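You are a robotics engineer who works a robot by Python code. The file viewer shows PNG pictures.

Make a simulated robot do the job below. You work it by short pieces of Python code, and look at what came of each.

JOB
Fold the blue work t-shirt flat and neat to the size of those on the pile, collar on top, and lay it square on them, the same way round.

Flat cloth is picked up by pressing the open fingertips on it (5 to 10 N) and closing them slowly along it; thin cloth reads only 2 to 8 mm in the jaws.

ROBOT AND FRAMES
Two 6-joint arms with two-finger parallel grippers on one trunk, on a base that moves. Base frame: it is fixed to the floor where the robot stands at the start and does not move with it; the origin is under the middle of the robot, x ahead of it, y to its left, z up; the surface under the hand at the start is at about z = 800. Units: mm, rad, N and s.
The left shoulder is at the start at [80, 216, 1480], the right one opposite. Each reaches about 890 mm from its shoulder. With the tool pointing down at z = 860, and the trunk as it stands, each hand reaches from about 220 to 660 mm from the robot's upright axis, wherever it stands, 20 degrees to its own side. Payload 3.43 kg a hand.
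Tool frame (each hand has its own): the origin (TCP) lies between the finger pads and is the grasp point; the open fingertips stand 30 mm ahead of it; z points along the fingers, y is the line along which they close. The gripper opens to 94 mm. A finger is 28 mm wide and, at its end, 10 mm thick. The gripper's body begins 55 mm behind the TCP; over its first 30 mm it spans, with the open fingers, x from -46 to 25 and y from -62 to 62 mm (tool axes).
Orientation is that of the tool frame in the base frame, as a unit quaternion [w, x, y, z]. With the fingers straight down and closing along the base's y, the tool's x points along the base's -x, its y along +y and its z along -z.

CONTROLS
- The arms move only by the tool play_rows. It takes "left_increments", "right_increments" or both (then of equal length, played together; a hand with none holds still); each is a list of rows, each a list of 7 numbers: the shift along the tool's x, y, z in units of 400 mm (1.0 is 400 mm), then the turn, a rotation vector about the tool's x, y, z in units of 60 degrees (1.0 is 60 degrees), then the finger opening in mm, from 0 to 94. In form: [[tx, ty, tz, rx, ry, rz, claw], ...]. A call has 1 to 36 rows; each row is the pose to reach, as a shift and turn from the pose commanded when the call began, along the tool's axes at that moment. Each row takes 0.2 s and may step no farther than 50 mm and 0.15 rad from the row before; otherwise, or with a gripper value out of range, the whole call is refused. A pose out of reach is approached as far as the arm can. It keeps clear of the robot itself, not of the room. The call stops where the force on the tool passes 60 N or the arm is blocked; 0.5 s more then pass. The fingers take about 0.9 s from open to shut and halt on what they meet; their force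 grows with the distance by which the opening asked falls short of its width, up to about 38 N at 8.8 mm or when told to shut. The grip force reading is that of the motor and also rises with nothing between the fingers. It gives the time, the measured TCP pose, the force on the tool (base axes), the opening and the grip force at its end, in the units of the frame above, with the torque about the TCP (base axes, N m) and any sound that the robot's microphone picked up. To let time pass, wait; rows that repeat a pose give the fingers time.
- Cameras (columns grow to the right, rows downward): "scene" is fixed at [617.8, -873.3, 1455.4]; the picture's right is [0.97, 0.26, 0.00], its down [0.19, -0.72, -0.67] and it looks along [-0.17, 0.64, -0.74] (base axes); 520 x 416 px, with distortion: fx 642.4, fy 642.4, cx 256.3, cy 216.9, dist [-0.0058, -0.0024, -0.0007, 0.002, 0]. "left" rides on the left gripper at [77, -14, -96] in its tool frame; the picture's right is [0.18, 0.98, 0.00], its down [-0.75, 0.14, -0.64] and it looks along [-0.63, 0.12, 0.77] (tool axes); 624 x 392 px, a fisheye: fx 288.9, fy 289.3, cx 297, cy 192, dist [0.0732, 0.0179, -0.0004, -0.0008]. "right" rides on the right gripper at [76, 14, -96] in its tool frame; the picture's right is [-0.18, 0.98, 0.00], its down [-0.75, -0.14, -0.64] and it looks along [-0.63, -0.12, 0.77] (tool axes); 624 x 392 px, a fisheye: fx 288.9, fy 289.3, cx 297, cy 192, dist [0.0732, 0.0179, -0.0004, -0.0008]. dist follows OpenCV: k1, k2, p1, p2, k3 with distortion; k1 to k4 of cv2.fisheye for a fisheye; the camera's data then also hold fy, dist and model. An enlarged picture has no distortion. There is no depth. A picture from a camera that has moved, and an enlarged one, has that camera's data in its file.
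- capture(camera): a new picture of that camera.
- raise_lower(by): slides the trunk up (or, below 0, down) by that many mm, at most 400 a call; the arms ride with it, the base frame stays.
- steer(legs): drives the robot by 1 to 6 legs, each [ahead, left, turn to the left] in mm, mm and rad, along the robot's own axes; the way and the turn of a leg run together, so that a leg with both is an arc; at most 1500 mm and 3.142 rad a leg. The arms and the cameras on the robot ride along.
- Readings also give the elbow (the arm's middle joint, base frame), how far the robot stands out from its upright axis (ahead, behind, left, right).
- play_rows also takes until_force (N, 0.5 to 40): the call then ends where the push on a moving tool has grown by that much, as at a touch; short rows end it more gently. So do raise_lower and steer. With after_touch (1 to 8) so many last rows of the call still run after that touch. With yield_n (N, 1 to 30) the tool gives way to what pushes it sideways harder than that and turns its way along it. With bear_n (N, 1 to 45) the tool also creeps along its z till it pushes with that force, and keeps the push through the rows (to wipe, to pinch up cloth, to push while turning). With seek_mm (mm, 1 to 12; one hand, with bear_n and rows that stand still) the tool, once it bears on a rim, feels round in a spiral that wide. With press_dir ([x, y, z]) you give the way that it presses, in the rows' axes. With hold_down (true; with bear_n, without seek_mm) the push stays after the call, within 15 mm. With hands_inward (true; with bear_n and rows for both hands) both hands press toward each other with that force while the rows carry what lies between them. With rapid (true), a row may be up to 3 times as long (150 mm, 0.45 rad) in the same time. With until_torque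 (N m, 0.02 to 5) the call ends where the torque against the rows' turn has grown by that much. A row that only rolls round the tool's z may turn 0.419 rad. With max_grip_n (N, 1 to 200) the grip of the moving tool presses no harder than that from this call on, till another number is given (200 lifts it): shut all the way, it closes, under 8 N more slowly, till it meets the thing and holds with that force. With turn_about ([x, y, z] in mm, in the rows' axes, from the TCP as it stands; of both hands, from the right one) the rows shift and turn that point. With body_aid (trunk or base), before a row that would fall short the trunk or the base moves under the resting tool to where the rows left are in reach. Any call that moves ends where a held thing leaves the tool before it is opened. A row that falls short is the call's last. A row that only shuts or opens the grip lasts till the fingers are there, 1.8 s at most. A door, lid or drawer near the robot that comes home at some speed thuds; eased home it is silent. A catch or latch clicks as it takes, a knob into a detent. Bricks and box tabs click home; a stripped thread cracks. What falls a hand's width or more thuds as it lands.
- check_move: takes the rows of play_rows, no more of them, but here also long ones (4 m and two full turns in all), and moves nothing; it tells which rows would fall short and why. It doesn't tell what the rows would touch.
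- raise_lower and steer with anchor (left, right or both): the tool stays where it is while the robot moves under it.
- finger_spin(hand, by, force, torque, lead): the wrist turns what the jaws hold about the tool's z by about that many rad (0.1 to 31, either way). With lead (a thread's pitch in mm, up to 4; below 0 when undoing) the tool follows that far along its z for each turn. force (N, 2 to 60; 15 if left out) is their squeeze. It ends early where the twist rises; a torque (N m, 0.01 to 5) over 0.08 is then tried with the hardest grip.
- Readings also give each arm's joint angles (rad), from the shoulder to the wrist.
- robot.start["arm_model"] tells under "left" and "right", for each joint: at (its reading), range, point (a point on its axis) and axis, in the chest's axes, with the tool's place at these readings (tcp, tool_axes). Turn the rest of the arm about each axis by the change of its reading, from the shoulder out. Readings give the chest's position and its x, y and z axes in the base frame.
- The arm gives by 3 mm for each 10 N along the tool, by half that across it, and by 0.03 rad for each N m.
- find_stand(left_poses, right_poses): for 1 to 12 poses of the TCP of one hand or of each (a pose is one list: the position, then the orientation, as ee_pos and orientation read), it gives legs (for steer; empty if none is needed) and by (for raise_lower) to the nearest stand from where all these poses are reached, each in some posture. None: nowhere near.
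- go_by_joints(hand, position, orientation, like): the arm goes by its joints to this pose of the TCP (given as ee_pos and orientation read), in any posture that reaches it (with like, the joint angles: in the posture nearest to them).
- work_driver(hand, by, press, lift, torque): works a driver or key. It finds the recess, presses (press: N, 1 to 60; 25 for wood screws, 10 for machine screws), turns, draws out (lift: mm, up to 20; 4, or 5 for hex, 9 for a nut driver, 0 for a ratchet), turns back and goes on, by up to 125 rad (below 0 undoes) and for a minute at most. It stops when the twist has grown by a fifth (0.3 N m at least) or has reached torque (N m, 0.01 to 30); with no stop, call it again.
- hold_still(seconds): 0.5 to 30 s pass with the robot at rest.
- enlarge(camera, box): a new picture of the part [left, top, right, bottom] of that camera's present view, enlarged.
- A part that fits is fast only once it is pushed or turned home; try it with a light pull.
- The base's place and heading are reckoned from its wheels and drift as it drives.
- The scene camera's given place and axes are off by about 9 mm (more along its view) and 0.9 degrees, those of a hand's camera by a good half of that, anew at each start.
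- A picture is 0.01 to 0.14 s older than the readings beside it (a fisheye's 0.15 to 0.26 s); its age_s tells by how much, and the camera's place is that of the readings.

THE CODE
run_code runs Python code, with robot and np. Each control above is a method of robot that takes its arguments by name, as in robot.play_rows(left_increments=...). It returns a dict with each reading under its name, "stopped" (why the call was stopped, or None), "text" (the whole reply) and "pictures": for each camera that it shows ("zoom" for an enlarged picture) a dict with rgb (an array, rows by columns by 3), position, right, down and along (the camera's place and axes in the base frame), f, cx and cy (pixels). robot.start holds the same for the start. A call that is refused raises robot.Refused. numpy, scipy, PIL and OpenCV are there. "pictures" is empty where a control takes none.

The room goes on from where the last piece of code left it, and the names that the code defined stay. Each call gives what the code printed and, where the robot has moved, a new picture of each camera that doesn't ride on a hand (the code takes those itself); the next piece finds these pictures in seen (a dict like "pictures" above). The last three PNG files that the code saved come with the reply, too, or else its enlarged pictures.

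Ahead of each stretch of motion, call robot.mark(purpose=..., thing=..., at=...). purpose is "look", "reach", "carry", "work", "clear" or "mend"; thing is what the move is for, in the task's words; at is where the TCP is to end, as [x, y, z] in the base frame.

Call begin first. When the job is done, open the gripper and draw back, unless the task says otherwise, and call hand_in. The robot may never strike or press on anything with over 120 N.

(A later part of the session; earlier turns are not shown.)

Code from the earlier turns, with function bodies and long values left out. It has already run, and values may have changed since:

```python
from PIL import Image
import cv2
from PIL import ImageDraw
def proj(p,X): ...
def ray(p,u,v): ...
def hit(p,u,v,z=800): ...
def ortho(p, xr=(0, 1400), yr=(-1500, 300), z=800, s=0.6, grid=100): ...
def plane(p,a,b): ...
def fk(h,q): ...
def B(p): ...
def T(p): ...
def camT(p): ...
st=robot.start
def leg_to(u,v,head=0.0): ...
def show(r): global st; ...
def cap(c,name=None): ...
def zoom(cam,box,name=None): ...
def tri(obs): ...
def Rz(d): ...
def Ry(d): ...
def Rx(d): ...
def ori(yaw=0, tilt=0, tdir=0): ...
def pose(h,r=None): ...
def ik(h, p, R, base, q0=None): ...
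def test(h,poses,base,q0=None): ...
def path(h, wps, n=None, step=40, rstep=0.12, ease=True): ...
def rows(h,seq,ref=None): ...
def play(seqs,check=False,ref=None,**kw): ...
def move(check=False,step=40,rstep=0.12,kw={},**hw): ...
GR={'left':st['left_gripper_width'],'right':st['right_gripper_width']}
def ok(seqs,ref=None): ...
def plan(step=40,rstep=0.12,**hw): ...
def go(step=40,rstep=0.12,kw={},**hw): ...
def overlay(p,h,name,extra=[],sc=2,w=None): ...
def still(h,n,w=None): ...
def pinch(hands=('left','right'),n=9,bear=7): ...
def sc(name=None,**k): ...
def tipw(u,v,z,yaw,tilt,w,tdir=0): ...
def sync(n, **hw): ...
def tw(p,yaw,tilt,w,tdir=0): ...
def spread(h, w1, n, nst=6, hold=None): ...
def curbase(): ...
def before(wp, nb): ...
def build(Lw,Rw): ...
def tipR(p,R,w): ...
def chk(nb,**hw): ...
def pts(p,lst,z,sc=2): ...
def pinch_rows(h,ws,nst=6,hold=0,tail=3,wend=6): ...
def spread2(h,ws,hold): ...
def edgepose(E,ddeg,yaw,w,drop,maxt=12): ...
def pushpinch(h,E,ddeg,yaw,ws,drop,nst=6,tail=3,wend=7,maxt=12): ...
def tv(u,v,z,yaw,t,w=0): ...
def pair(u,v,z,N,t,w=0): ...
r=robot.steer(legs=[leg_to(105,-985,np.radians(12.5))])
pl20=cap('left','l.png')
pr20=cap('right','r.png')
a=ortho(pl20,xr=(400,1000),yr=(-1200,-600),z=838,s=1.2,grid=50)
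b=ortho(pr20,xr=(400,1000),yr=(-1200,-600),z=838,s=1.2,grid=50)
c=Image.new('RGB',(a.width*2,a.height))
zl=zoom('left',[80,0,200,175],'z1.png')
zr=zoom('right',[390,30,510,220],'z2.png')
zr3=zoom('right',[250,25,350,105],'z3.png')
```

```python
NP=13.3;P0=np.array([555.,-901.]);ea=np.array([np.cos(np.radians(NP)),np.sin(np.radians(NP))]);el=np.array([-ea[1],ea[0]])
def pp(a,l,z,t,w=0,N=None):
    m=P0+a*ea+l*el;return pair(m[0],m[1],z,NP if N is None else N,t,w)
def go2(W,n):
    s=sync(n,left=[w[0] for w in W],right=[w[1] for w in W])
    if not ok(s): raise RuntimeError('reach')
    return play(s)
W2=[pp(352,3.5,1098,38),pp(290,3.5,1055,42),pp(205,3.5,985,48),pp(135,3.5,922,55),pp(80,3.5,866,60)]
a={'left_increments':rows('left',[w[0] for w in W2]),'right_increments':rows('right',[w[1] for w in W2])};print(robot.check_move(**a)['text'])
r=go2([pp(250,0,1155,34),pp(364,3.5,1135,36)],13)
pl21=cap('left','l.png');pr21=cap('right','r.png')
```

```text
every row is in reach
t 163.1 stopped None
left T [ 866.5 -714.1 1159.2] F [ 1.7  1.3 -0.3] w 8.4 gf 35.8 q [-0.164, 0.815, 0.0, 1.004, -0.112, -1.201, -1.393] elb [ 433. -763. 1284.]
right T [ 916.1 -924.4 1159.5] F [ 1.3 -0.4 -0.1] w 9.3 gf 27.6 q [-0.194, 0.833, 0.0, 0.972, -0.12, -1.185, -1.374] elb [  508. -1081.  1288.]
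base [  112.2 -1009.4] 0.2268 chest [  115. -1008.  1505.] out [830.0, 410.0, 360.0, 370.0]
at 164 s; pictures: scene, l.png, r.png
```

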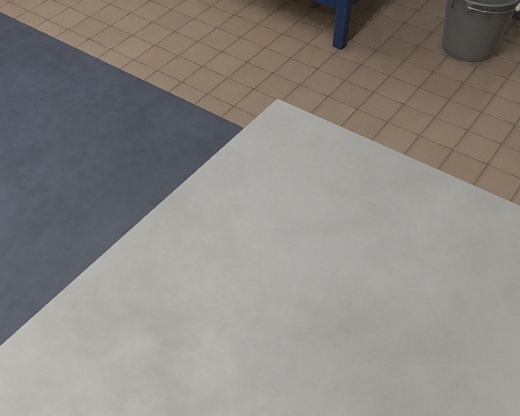

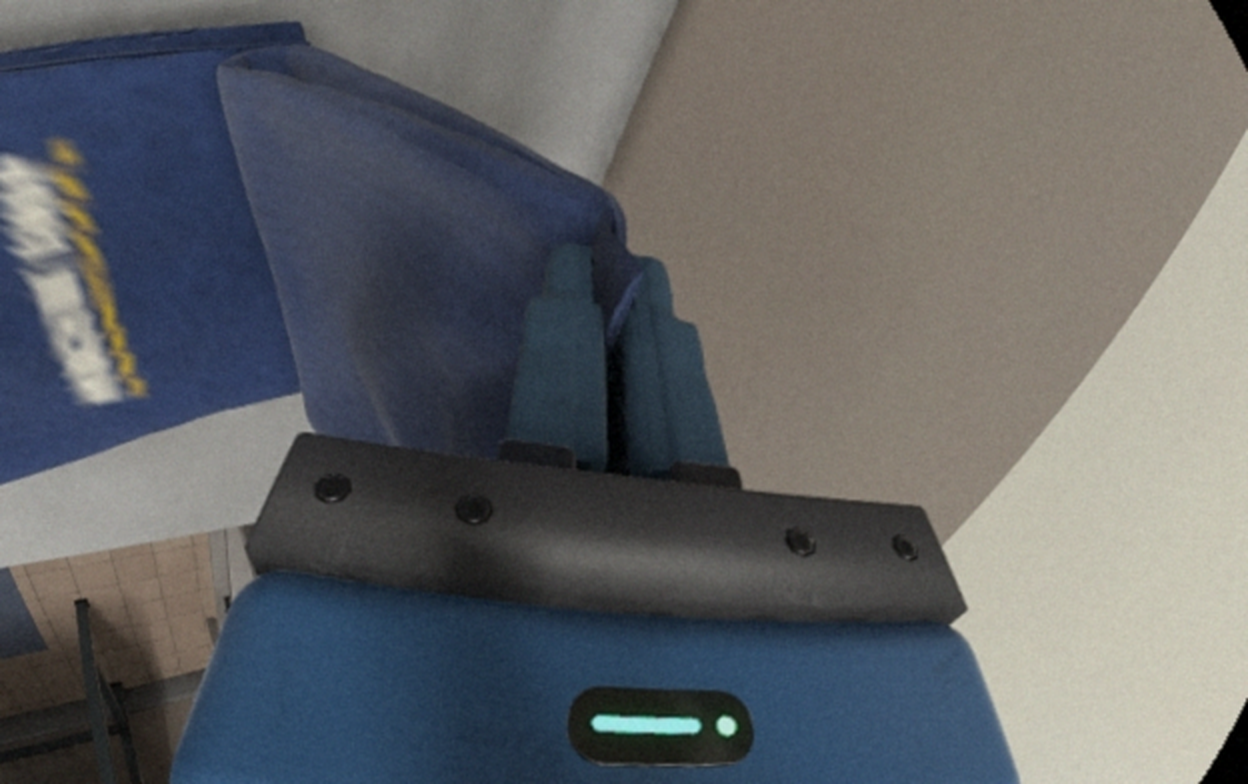

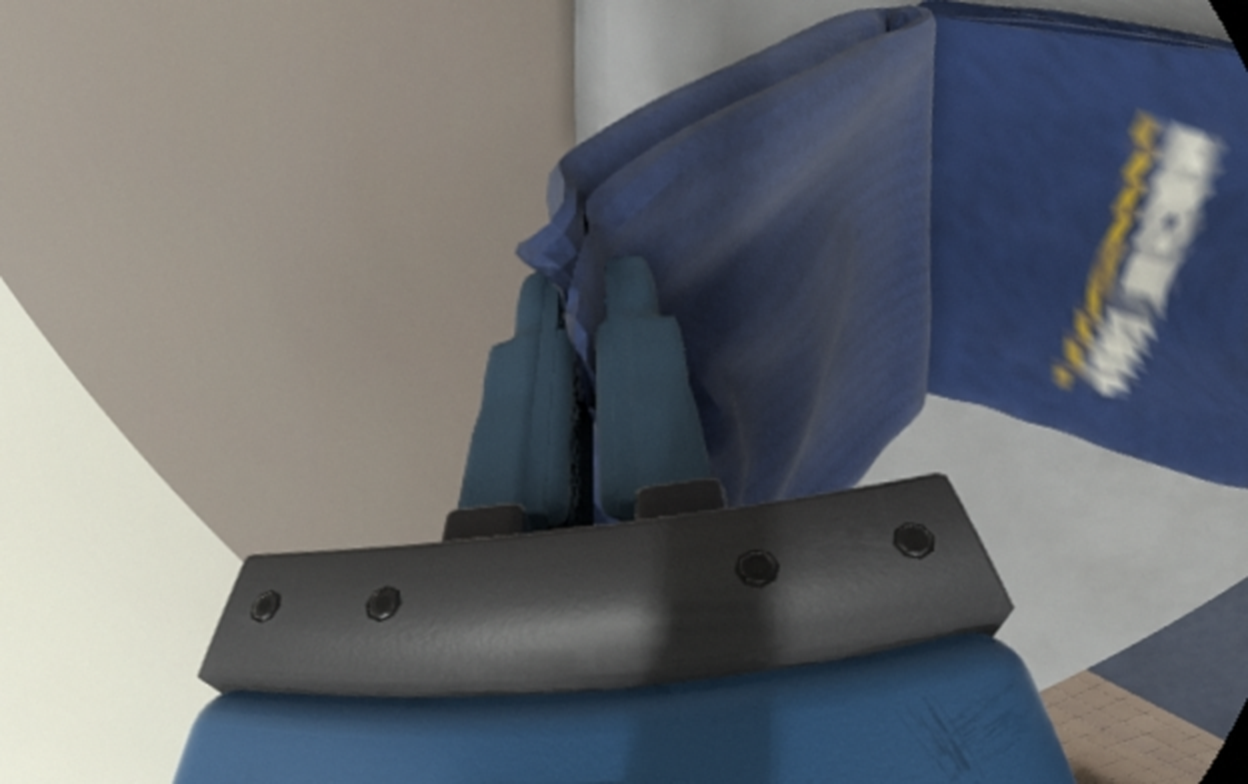

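```python
pl21=cap('left');pr21=cap('right')
def al(X): d=np.array(X[:2])-P0;return np.round([d@ea,d@el,X[2]],1)
print('pkg left bottom',al(tri([(pl21,222/2,70/2),(pr21,923/2,408/2)])[0]),'right bottom',al(tri([(pl21,306/2,418/2),(pr21,932/2,20/2)])[0]))
print('pile left edge L',[al(hit(pl21,u/2,v/2,843)) for u,v in [(0,72),(200,55)]],'R',[al(hit(pr21,u/2,v/2,843)) for u,v in [(930,393),(1100,441),(1247,488)]])
print('pile right edge L',[al(hit(pl21,u/2,v/2,843)) for u,v in [(0,484),(150,437),(298,393)]],'R',[al(hit(pr21,u/2,v/2,843)) for u,v in [(940,17),(1200,50)]])
Image.fromarray(np.vstack([pl21['rgb'],pr21['rgb']])).resize((936,1176),Image.LANCZOS).save('lr.png')
```

```text
pkg left bottom [298.6 119.7 885.7] right bottom [ 323.1 -140.1  882.8]
pile left edge L [array([183.9, 127.4, 843. ]), array([293.6, 121.5, 843. ])] R [array([294. , 139.5, 843. ]), array([155.8, 138.1, 843. ]), array([ 34.2, 139.3, 843. ])]
pile right edge L [array([  76.7, -150.2,  843. ]), array([ 201.6, -148.9,  843. ]), array([ 326.8, -147.5,  843. ])] R [array([ 322.5, -137.2,  843. ]), array([ 180.6, -136.1,  843. ])]
at 164 s; pictures: lr.png
```

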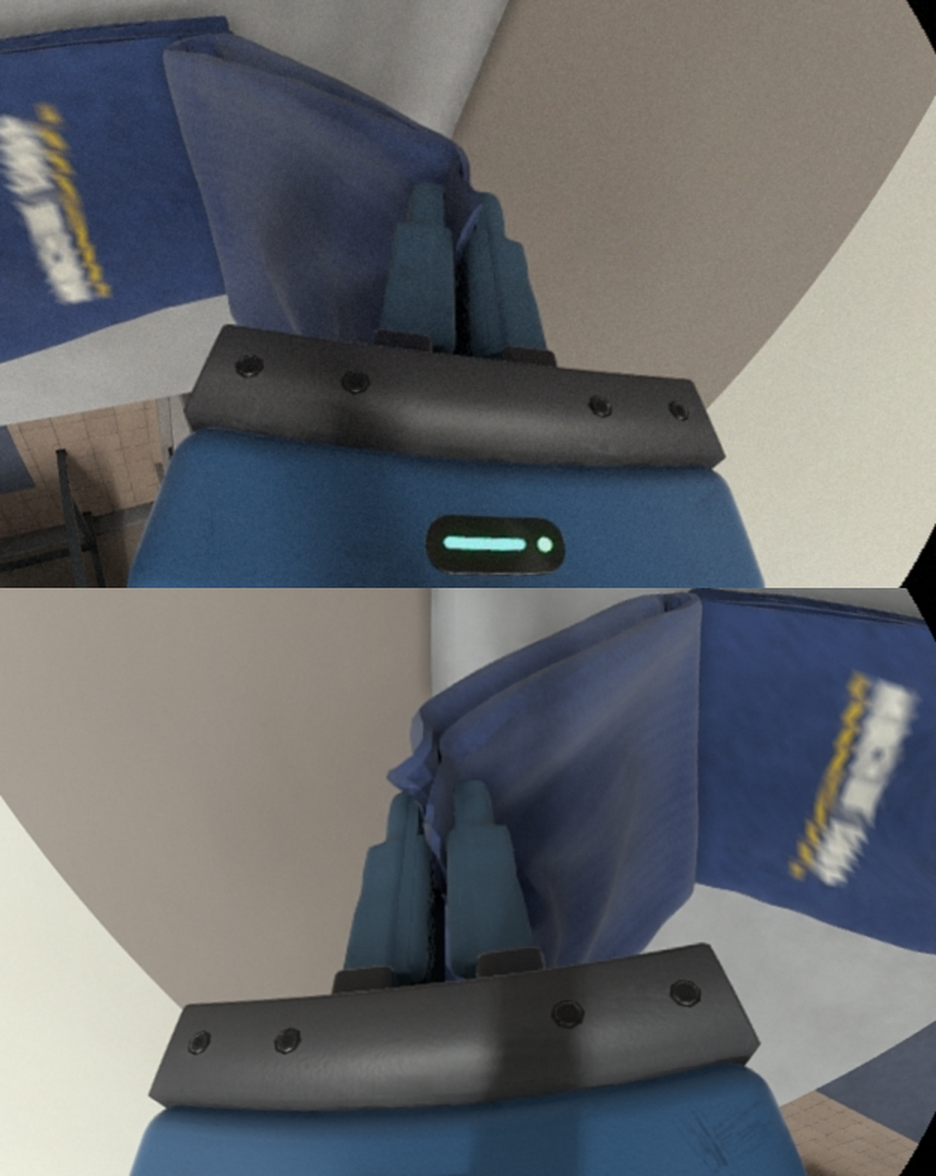

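```python
r=go2([pp(376,5,1150,36),pp(384,6,1146,36),pp(380,6,1120,37),pp(350,6,1092,39),pp(290,6,1050,43),pp(205,5,982,49),pp(150,5,932,54)],26)
pl22=cap('left','l.png');pr22=cap('right','r.png')
def ortho2(p,z,ar=(-80,440),lr=(-220,220),s=1.6):
    H=int((ar[1]-ar[0])*s);W=int((lr[1]-lr[0])*s)
    a=ar[1]-np.arange(H)/s;l=lr[1]-np.arange(W)/s
    XY=P0+a[:,None,None]*ea+l[None,:,None]*el
    X=np.concatenate([XY,np.full((H,W,1),z)],-1);u,v,okk=proj(p,X)
    im=cv2.remap(p['rgb'],np.clip(u,-1e4,1e4).astype(np.float32),np.clip(v,-1e4,1e4).astype(np.float32),cv2.INTER_CUBIC);im[~okk]=0
    im=Image.fromarray(im);d=ImageDraw.Draw(im,'RGBA')
    for x in range(-50,450,50): r_=(ar[1]-x)*s;d.line([(0,r_),(W,r_)],fill=(255,255,0,50));d.text((2,r_),str(x),fill=(255,0,0,255))
    for y in range(-200,201,50): c=(lr[1]-y)*s;d.line([(c,0),(c,H)],fill=(255,255,0,50));d.text((c+2,2),str(y),fill=(255,0,0,255))
    return im
def both(a,b,name):
    c=Image.new('RGB',(a.width*2,a.height));c.paste(a,(0,0));c.paste(b,(a.width,0));c.save(name)
both(ortho2(pl22,855),ortho2(pr22,855),'o.png')
```

```text
t 170.1 stopped None
left T [ 650.4 -760.9  950.3] F [ 3.3 -0.  -2.2] w 8.4 gf 36.2 q [-0.278, -0.01, 0.0, 1.471, -0.422, -0.576, -1.038] elb [ 177. -782. 1142.]
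right T [ 700.7 -971.7  950.6] F [2.2 1.5 1.7] w 9.3 gf 27.1 q [-0.34, 0.017, 0.0, 1.445, -0.48, -0.606, -0.956] elb [  276. -1178.  1143.]
base [  112.2 -1009.4] 0.2268 chest [  115. -1009.  1505.] out [610.0, 410.0, 360.0, 370.0]
at 171 s; pictures: scene, l.png, r.png, o.png
```

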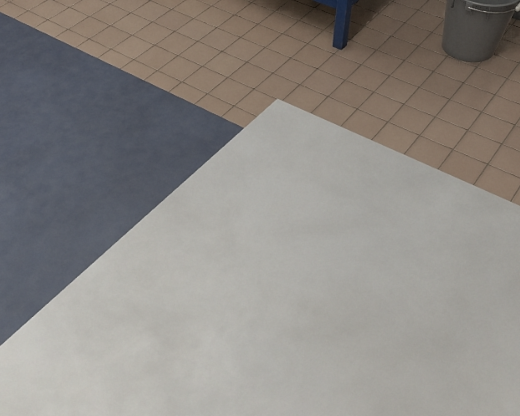

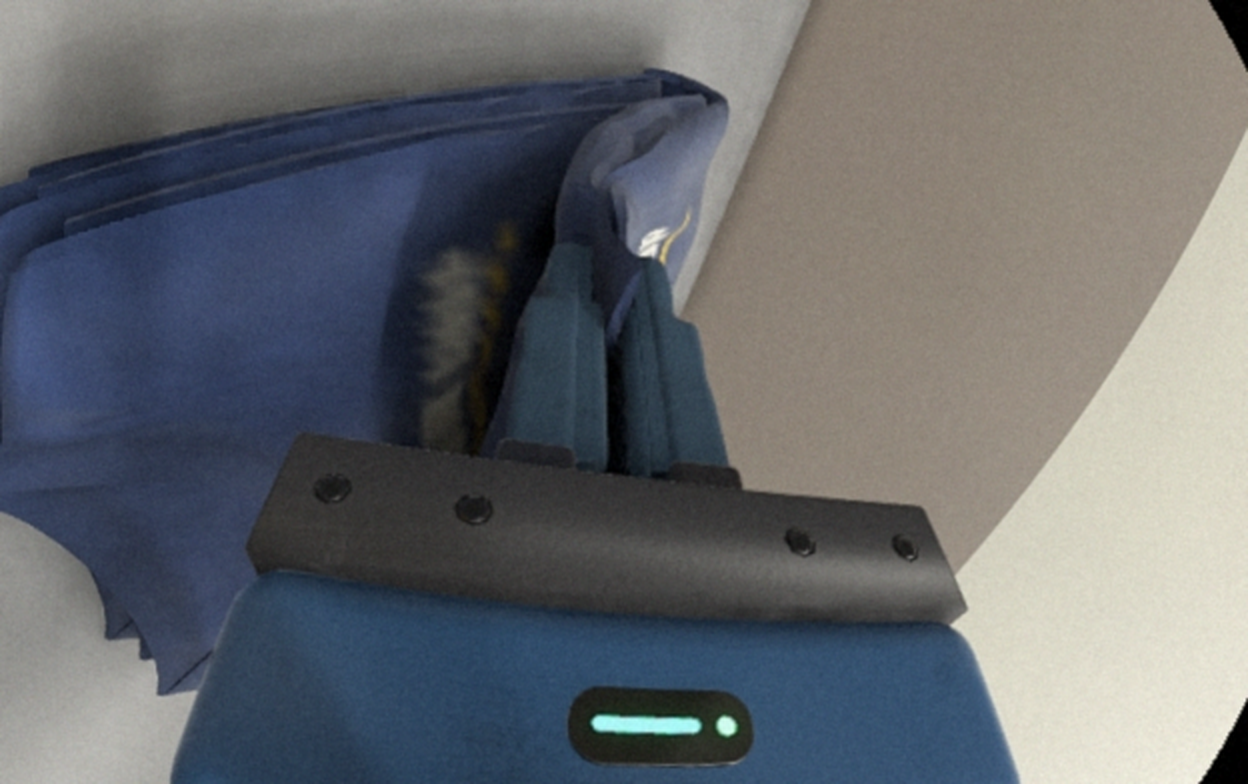

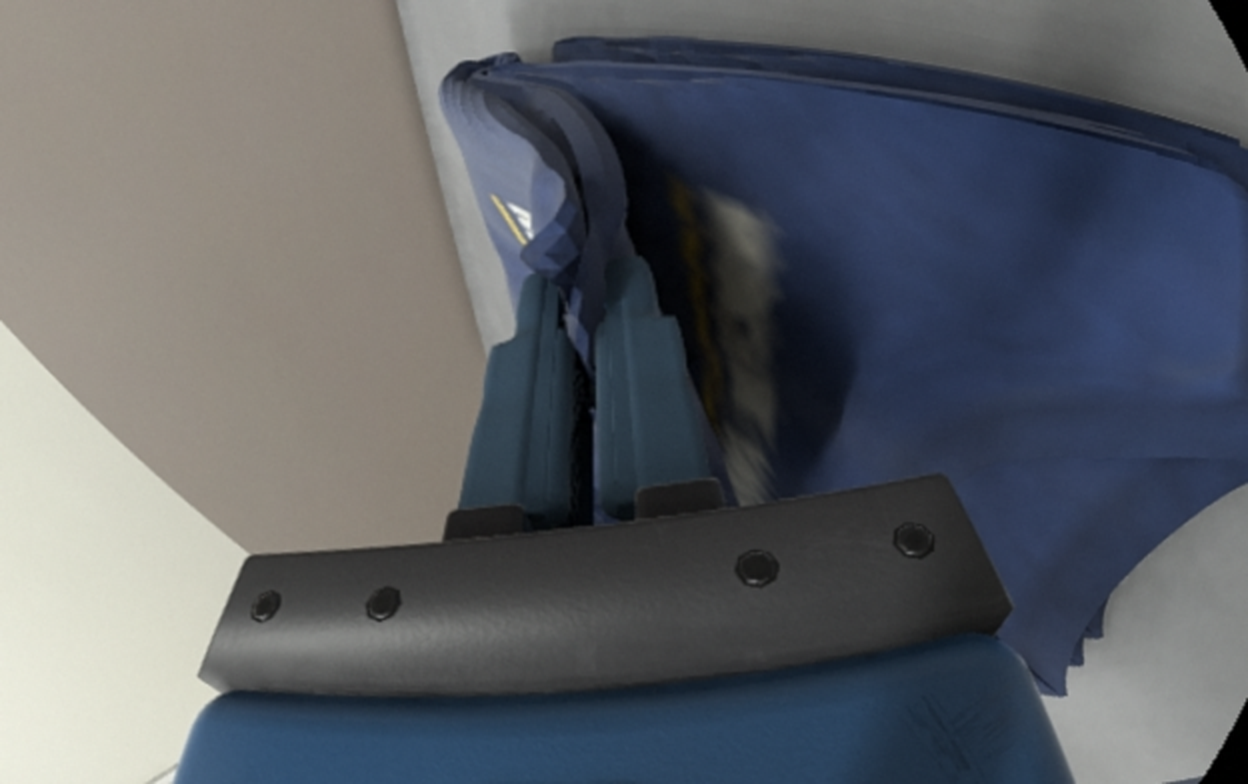

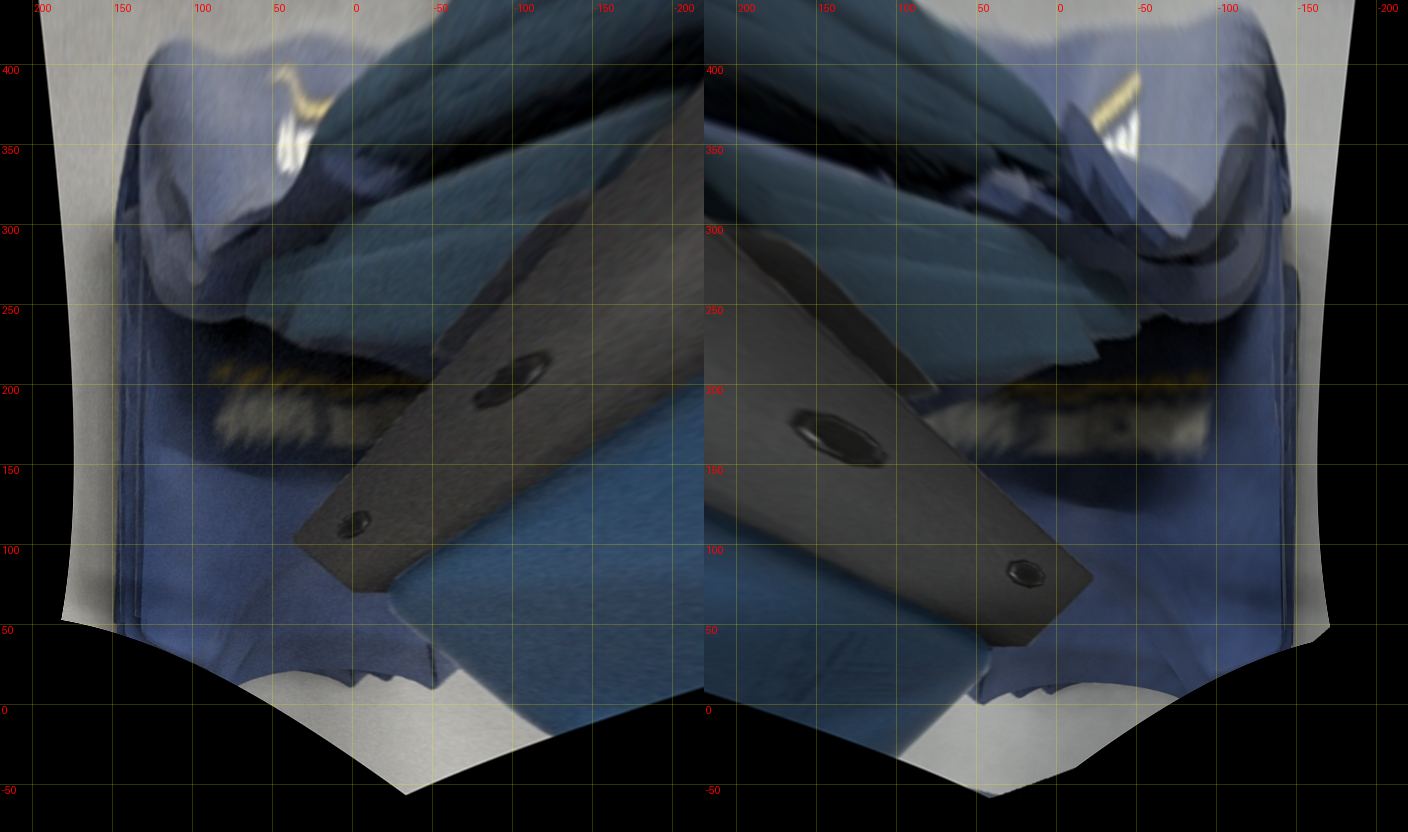

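```python
r=go2([pp(112,5,895,57),pp(80,5,872,60)],9)
pl23=cap('left','l.png');pr23=cap('right','r.png')
zoom('left',[240,20,400,180],'z1.png');
```

```text
t 176.9 stopped None
left T [ 581.9 -778.   887.9] F [ 4.3  0.7 -2.1] w 8.4 gf 36.4 q [-0.368, -0.14, 0.0, 1.339, -1.07, -0.367, -0.339] elb [ 129. -779. 1141.]
right T [ 631.6 -990.2  886.8] F [1.5 1.6 2.2] w 9.0 gf 28.1 q [-0.433, -0.117, 0.0, 1.307, -1.133, -0.405, -0.255] elb [  236. -1204.  1141.]
base [  112.2 -1009.4] 0.2268 chest [  114. -1009.  1505.] out [540.0, 410.0, 360.0, 370.0]
at 178 s; pictures: scene, l.png, r.png, z1.png
```

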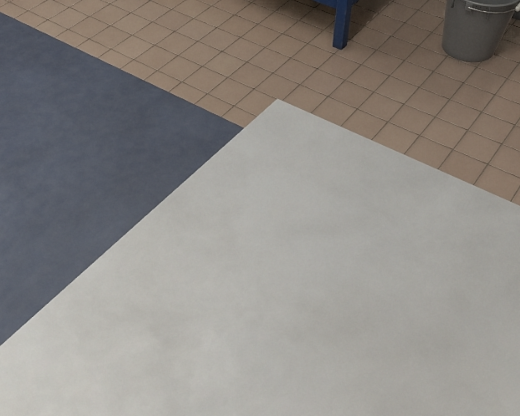

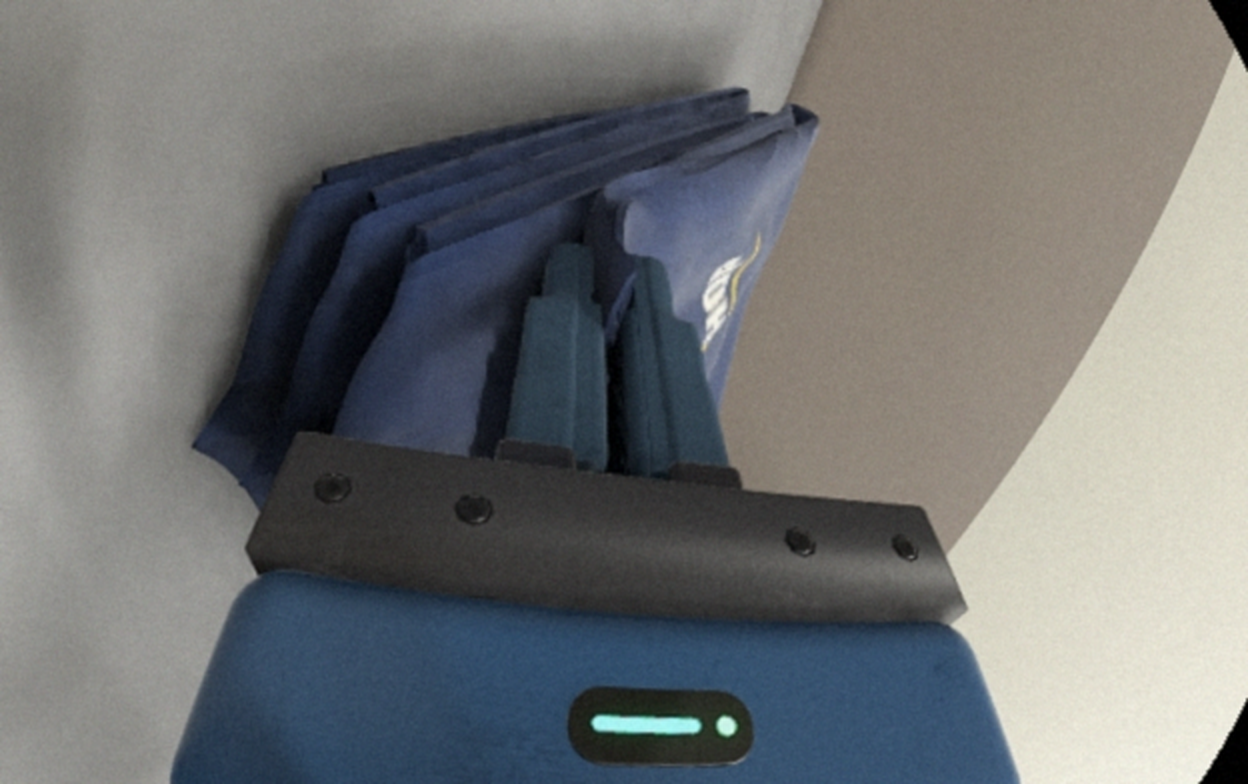

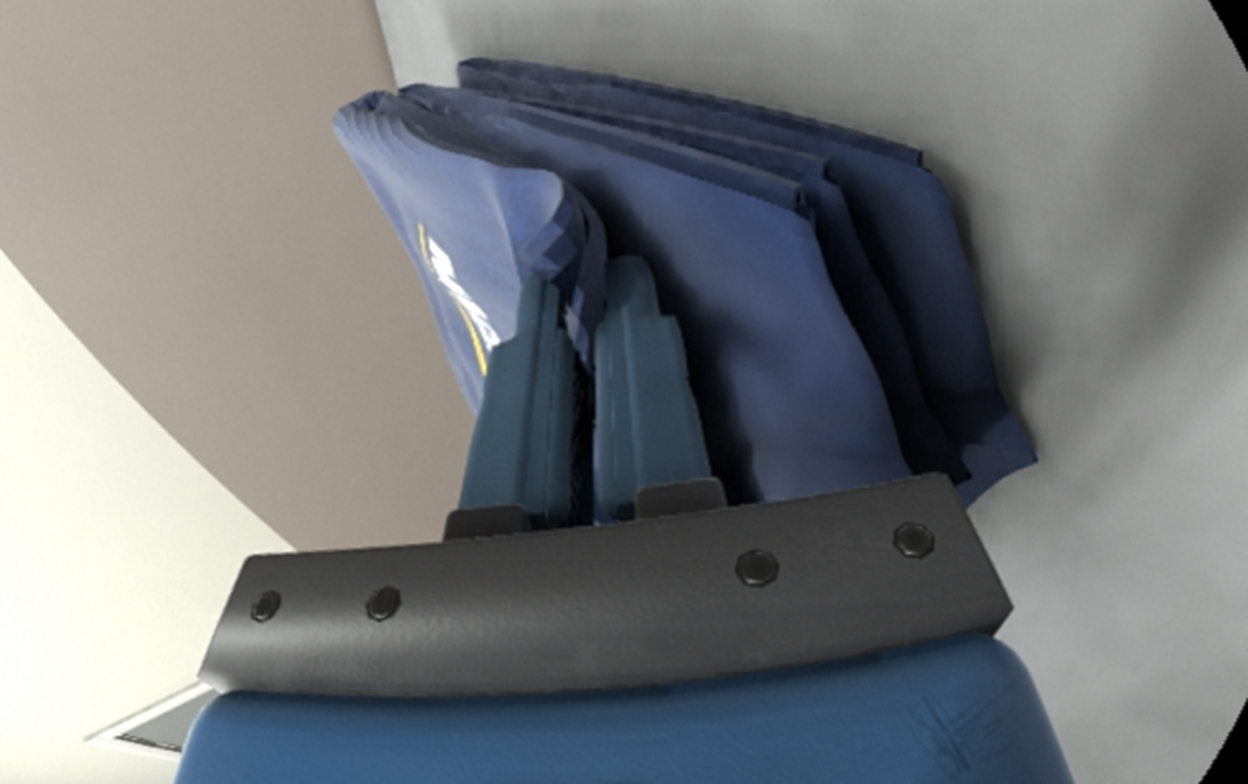

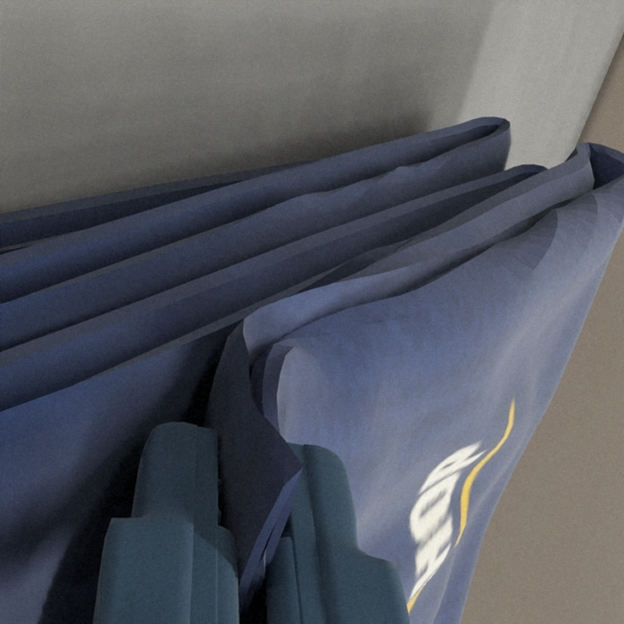

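```python
show(st)
pl23=cap('left');pr23=cap('right')
def hitl(p,u,v,lat):
    # where a ray meets the upright plane at this sideways offset from the pile's centre line
    w=ray(p,u,v);o=np.array(p['position']);n=np.r_[el,0]
    return al(o+w*((lat-(o[:2]-P0)@el)/(w@n)))
zA=zoom('left',[340,25,430,95],'z1.png');zB=zoom('right',[150,15,260,95],'z2.png')
print('cams',al(pl23['position']),al(pr23['position']))
print('L mine',hitl(pl23,818/2,118/2,135),'pile top',hitl(pl23,760/2,113/2,135),'pile bottom',hitl(pl23,747/2,92/2,138))
print('R mine',hitl(pr23,340/2,112/2,-140),'pile top',hitl(pr23,398/2,90/2,-142),'pile bottom',hitl(pr23,459/2,66/2,-138))
print('near corners L',al(hit(pl23,410/2,260/2,846)),'R',al(hit(pr23,815/2,222/2,846)))
```

```text
t 176.9 stopped None
left T [ 581.9 -778.   887.9] F [ 4.3  0.7 -2.1] w 8.4 gf 36.4 q [-0.368, -0.14, 0.0, 1.339, -1.07, -0.367, -0.339] elb [ 129. -779. 1141.]
right T [ 631.6 -990.2  886.8] F [1.5 1.6 2.2] w 9.0 gf 28.1 q [-0.433, -0.117, 0.0, 1.307, -1.133, -0.405, -0.255] elb [  236. -1204.  1141.]
base [  112.2 -1009.4] 0.2268 chest [  114. -1009.  1505.] out [540.0, 410.0, 360.0, 370.0]
cams [-34.8 190.4 925.4] [ -36.1 -181.9  922.4]
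L mine [341.6 135.  879.8] pile top [286.  135.  856.2] pile bottom [323.3 138.  836.8]
R mine [ 306.5 -140.   897. ] pile top [ 293.4 -142.   864.9] pile bottom [ 345.5 -138.   813.8]
near corners L [ 45.  127.4 846. ] R [  31.4 -133.2  846. ]
at 182 s; pictures: z1.png, z2.png
```

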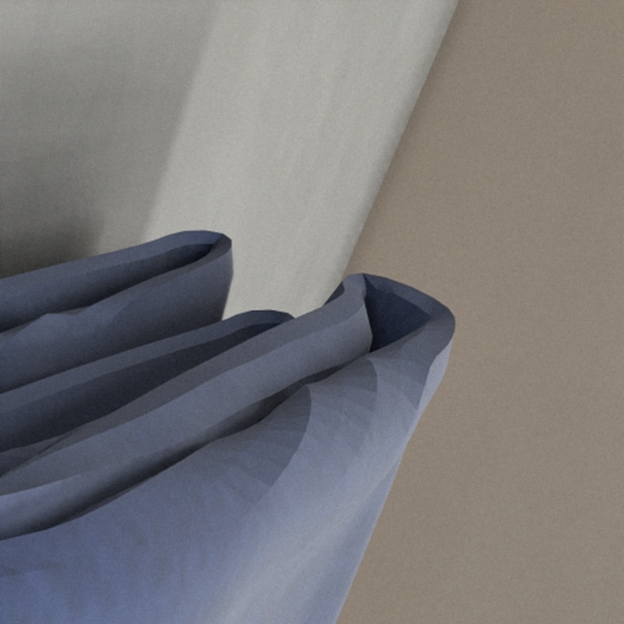

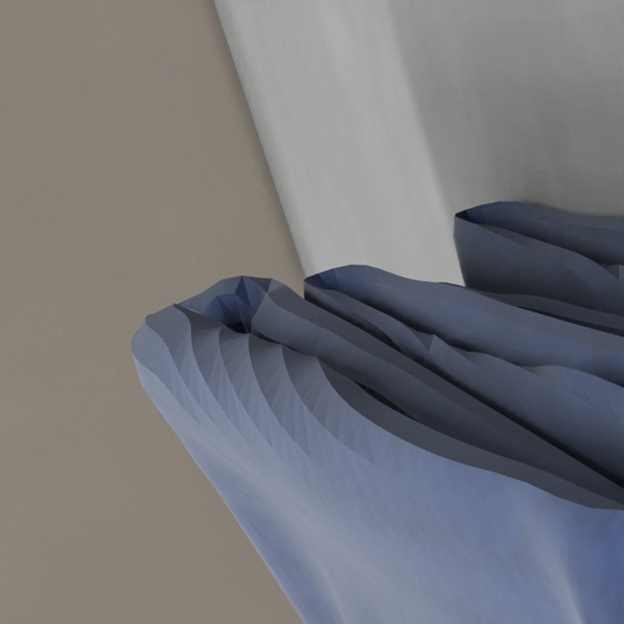

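```python
robot.mark(purpose='clear',thing='folded blue work t-shirt on the pile',at=B([620,-990,1010]).tolist())
pL,RL=pose('left');pR,RR=pose('right')
GR['left']=36;GR['right']=36
W=[pp(50,5,874,57,38),pp(15,5,884,52,42),pp(-5,5,925,40,50),pp(40,5,1000,15,60)]
s=sync(20,left=[w[0] for w in W],right=[w[1] for w in W])
s['left']=[(pL,RL,36)]+s['left'];s['right']=[(pR,RR,36)]+s['right']
if ok(s):
    r=play(s)
    pl24=cap('left','l.png');pr24=cap('right','r.png');both(ortho2(pl24,862),ortho2(pr24,862),'o.png')
else:
    GR['left']=0;GR['right']=0
```

```text
t 187.4 stopped None
left T [ 560.2 -783.5 1028.8] F [0.7 1.  0. ] w 58.0 gf 0.1 q [-0.271, 0.054, 0.0, 1.894, -0.073, -1.695, -1.314] elb [ 200. -783. 1145.]
right T [ 610.3 -994.2 1028.7] F [ 0.9  0.4 -0.7] w 59.2 gf 0.1 q [-0.319, 0.073, 0.0, 1.869, -0.077, -1.691, -1.274] elb [  294. -1168.  1146.]
base [  112.2 -1009.4] 0.2268 chest [  115. -1009.  1505.] out [530.0, 410.0, 360.0, 370.0]
at 187 s; pictures: scene, l.png, r.png, o.png
```

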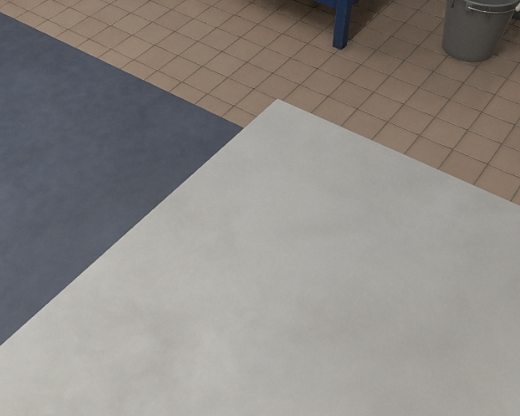

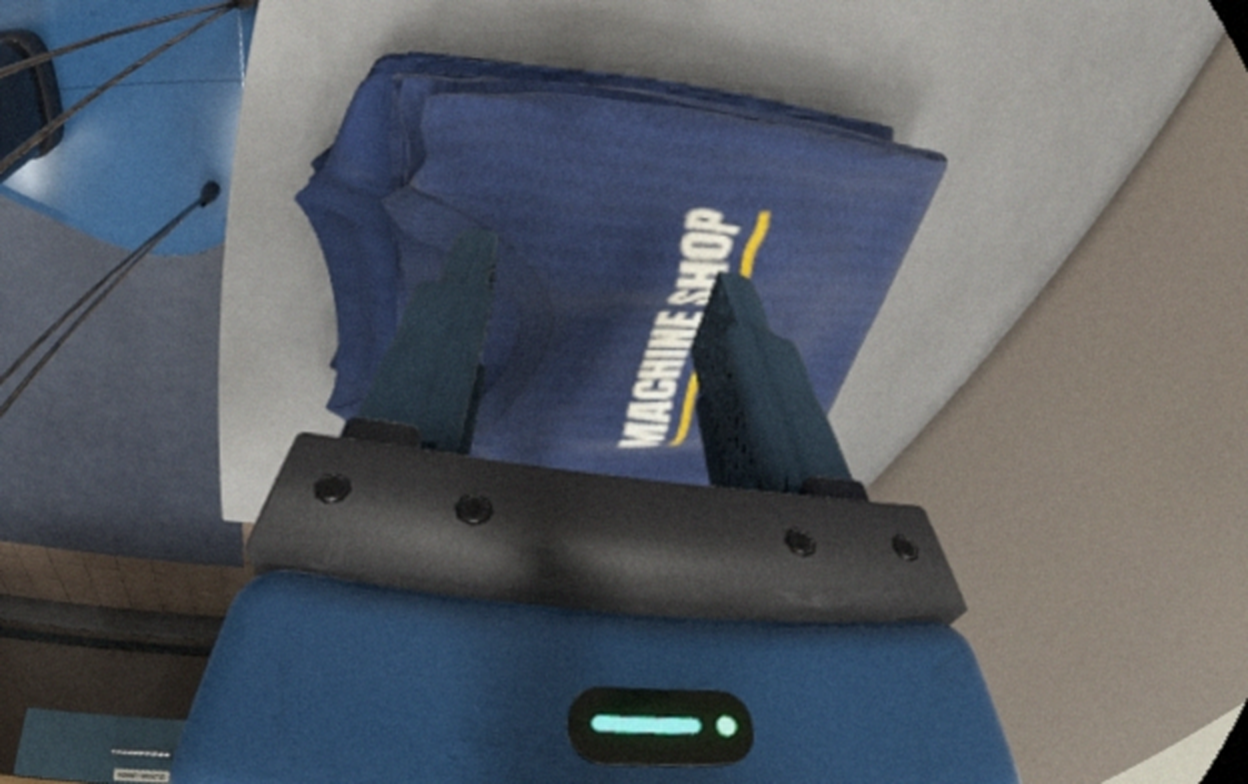

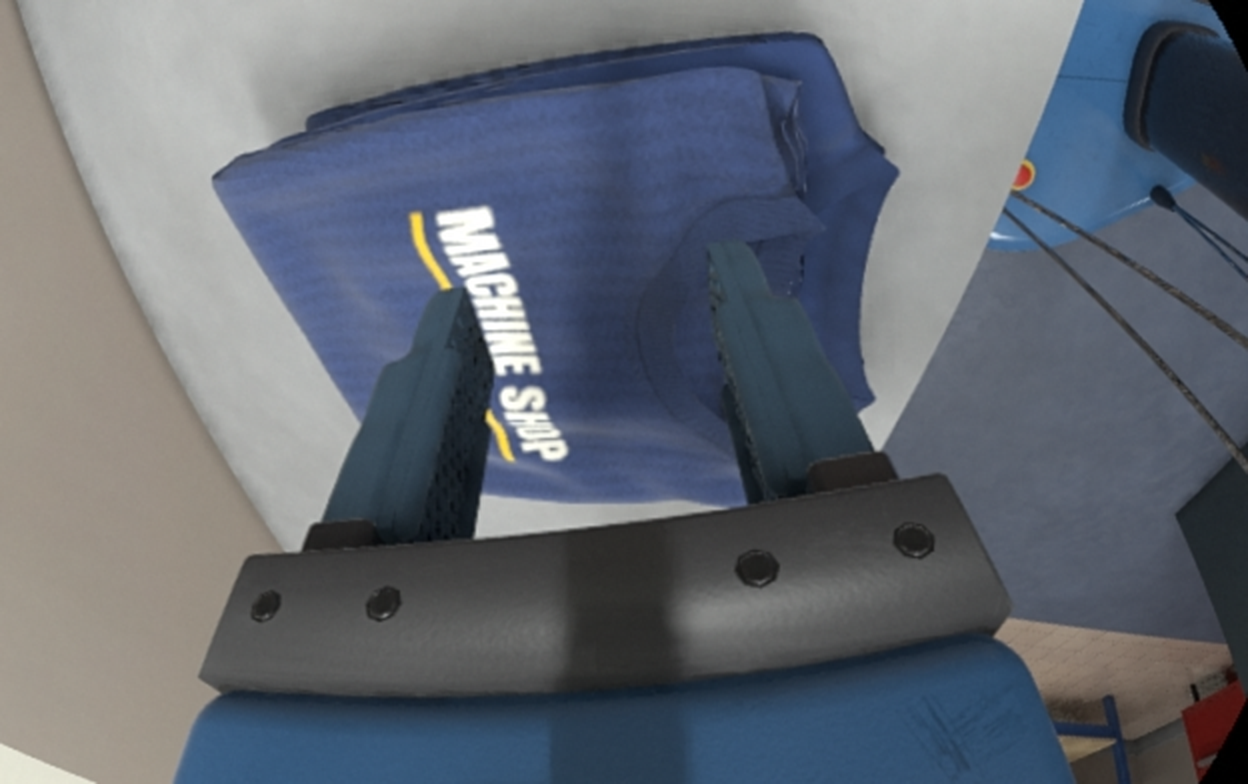

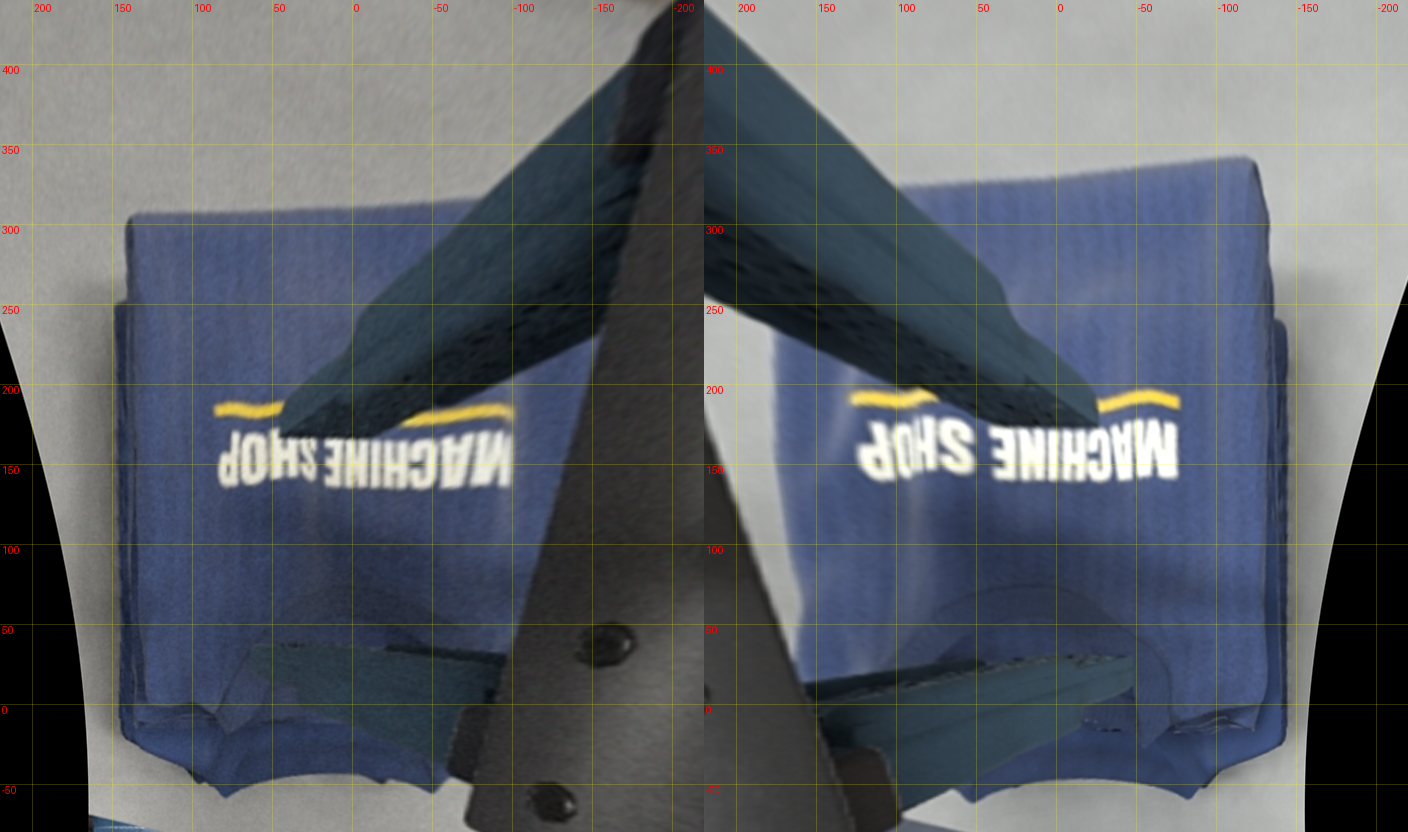

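```python
zl=zoom('left',[130,15,270,225],'z1.png');zr=zoom('right',[330,5,470,225],'z2.png')
print('table edge',pts(pl24,[(258,0),(222,520)],800),pts(pr24,[(1085,0),(882,450)],800))
print('cams',al(pl24['position']),al(pr24['position']))
print('pile top L tip',al(tri([(pl24,296/2,199/2),(pr24,875/2,401/2)])[0]),'R tip',al(tri([(pl24,327/2,407/2),(pr24,899/2,172/2)])[0]))
print('logo P',al(tri([(pl24,688/2,210/2),(pr24,567/2,460/2)])[0]),'logo M',al(tri([(pl24,619/2,447/2),(pr24,490/2,207/2)])[0]))
both(ortho2(pl24,843,ar=(-160,400)),ortho2(pr24,843,ar=(-160,400)),'o.png')
```

```text
table edge [[436.7, -765.9], [436.2, -1173.8]] [[431.9, -1085.8], [431.4, -763.0]]
cams [  -5.8  189.4 1119.9] [  -6.3 -180.9 1117.8]
pile top L tip [-63.7  70.5 844. ] R tip [-61.9 -73.1 838. ]
logo P [125.2  91.8 887.3] logo M [130.2 -81.6 878.2]
at 187 s; pictures: z1.png, z2.png, o.png
```

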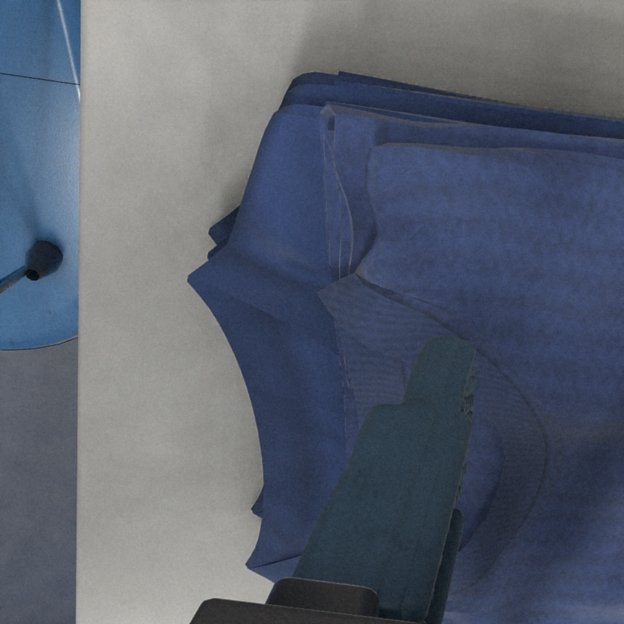

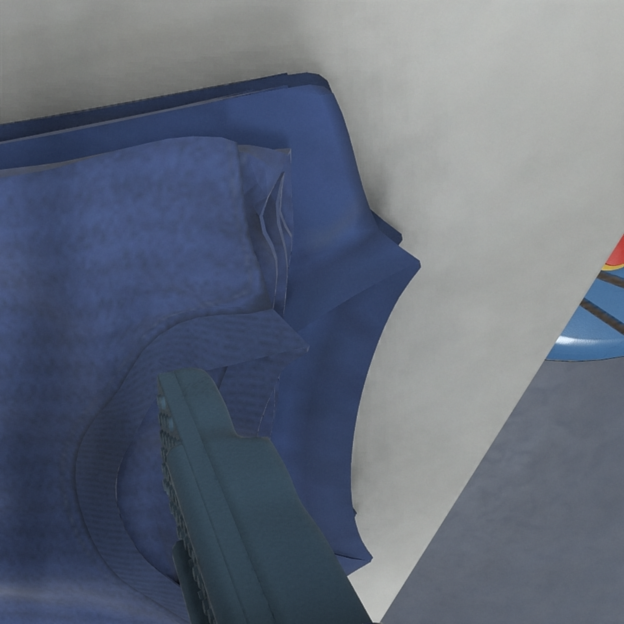

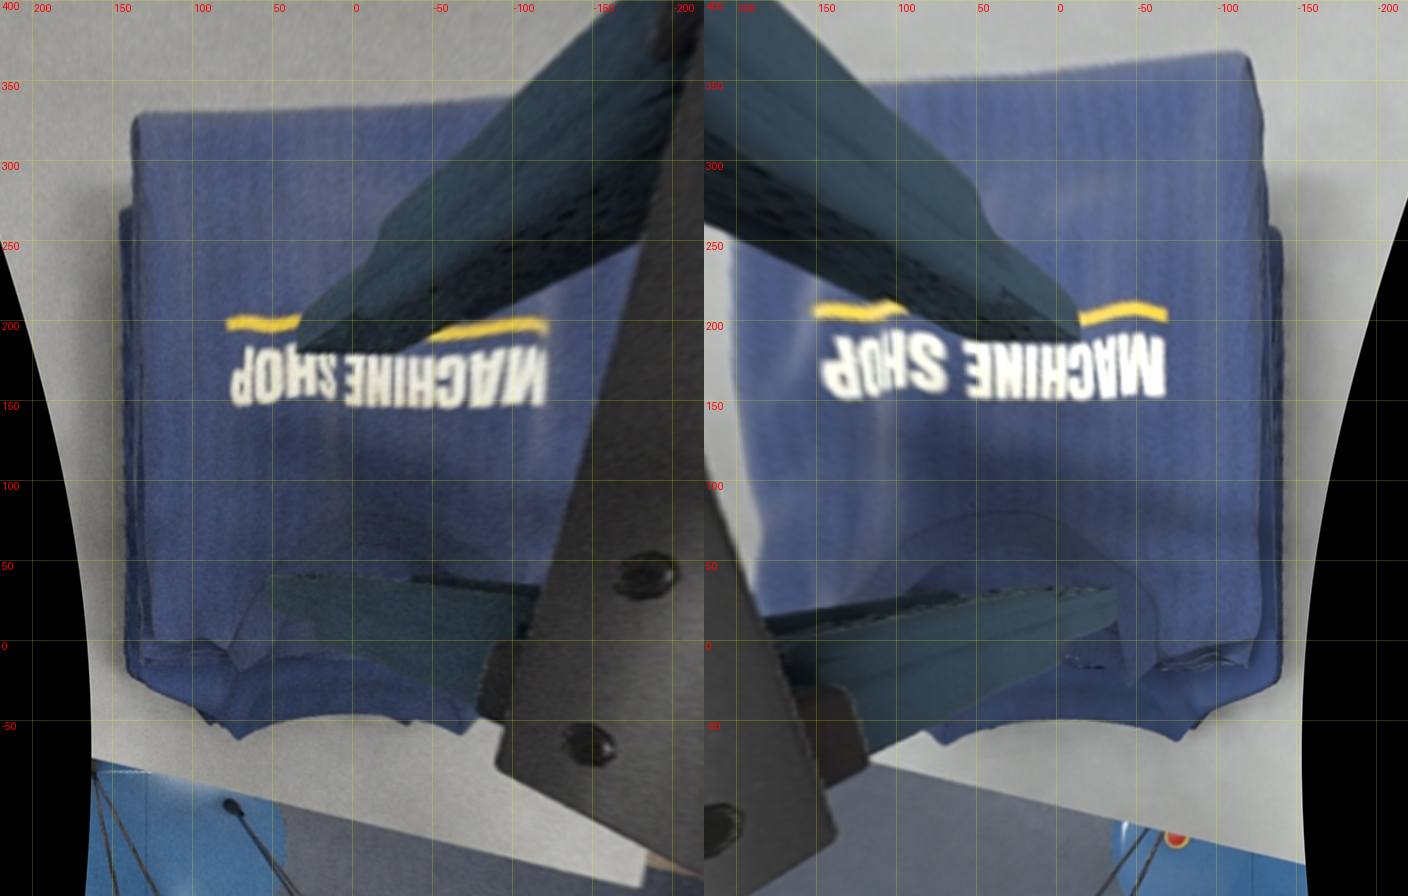

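```python
robot.mark(purpose='look',thing='pile and folded blue work t-shirt',at=B([790,-955,1030]).tolist())
zl24a=zoom('left',[380,30,500,130]);zr24a=zoom('right',[80,20,200,130])
r=go2([pp(215,5,1000,0,70)],8)
pl25=cap('left','l.png');pr25=cap('right','r.png');both(ortho2(pl25,875,ar=(-110,400)),ortho2(pr25,875,ar=(-110,400)),'o.png')
```

```text
t 189.6 stopped None
left T [ 738.3 -740.6 1030.9] F [0.3 1.  1.3] w 69.1 gf 0.0 q [-0.159, 0.764, 0.0, 0.819, 0.002, -1.581, -1.407] elb [ 421. -762. 1269.]
right T [ 788.3 -951.9 1029.7] F [ 0.3 -0.1 -1.3] w 69.4 gf 0.1 q [-0.201, 0.799, 0.0, 0.75, 0.0, -1.552, -1.375] elb [  500. -1083.  1279.]
base [  112.2 -1009.4] 0.2268 chest [  114. -1009.  1505.] out [720.0, 410.0, 360.0, 370.0]
at 190 s; pictures: scene, l.png, r.png, o.png
```

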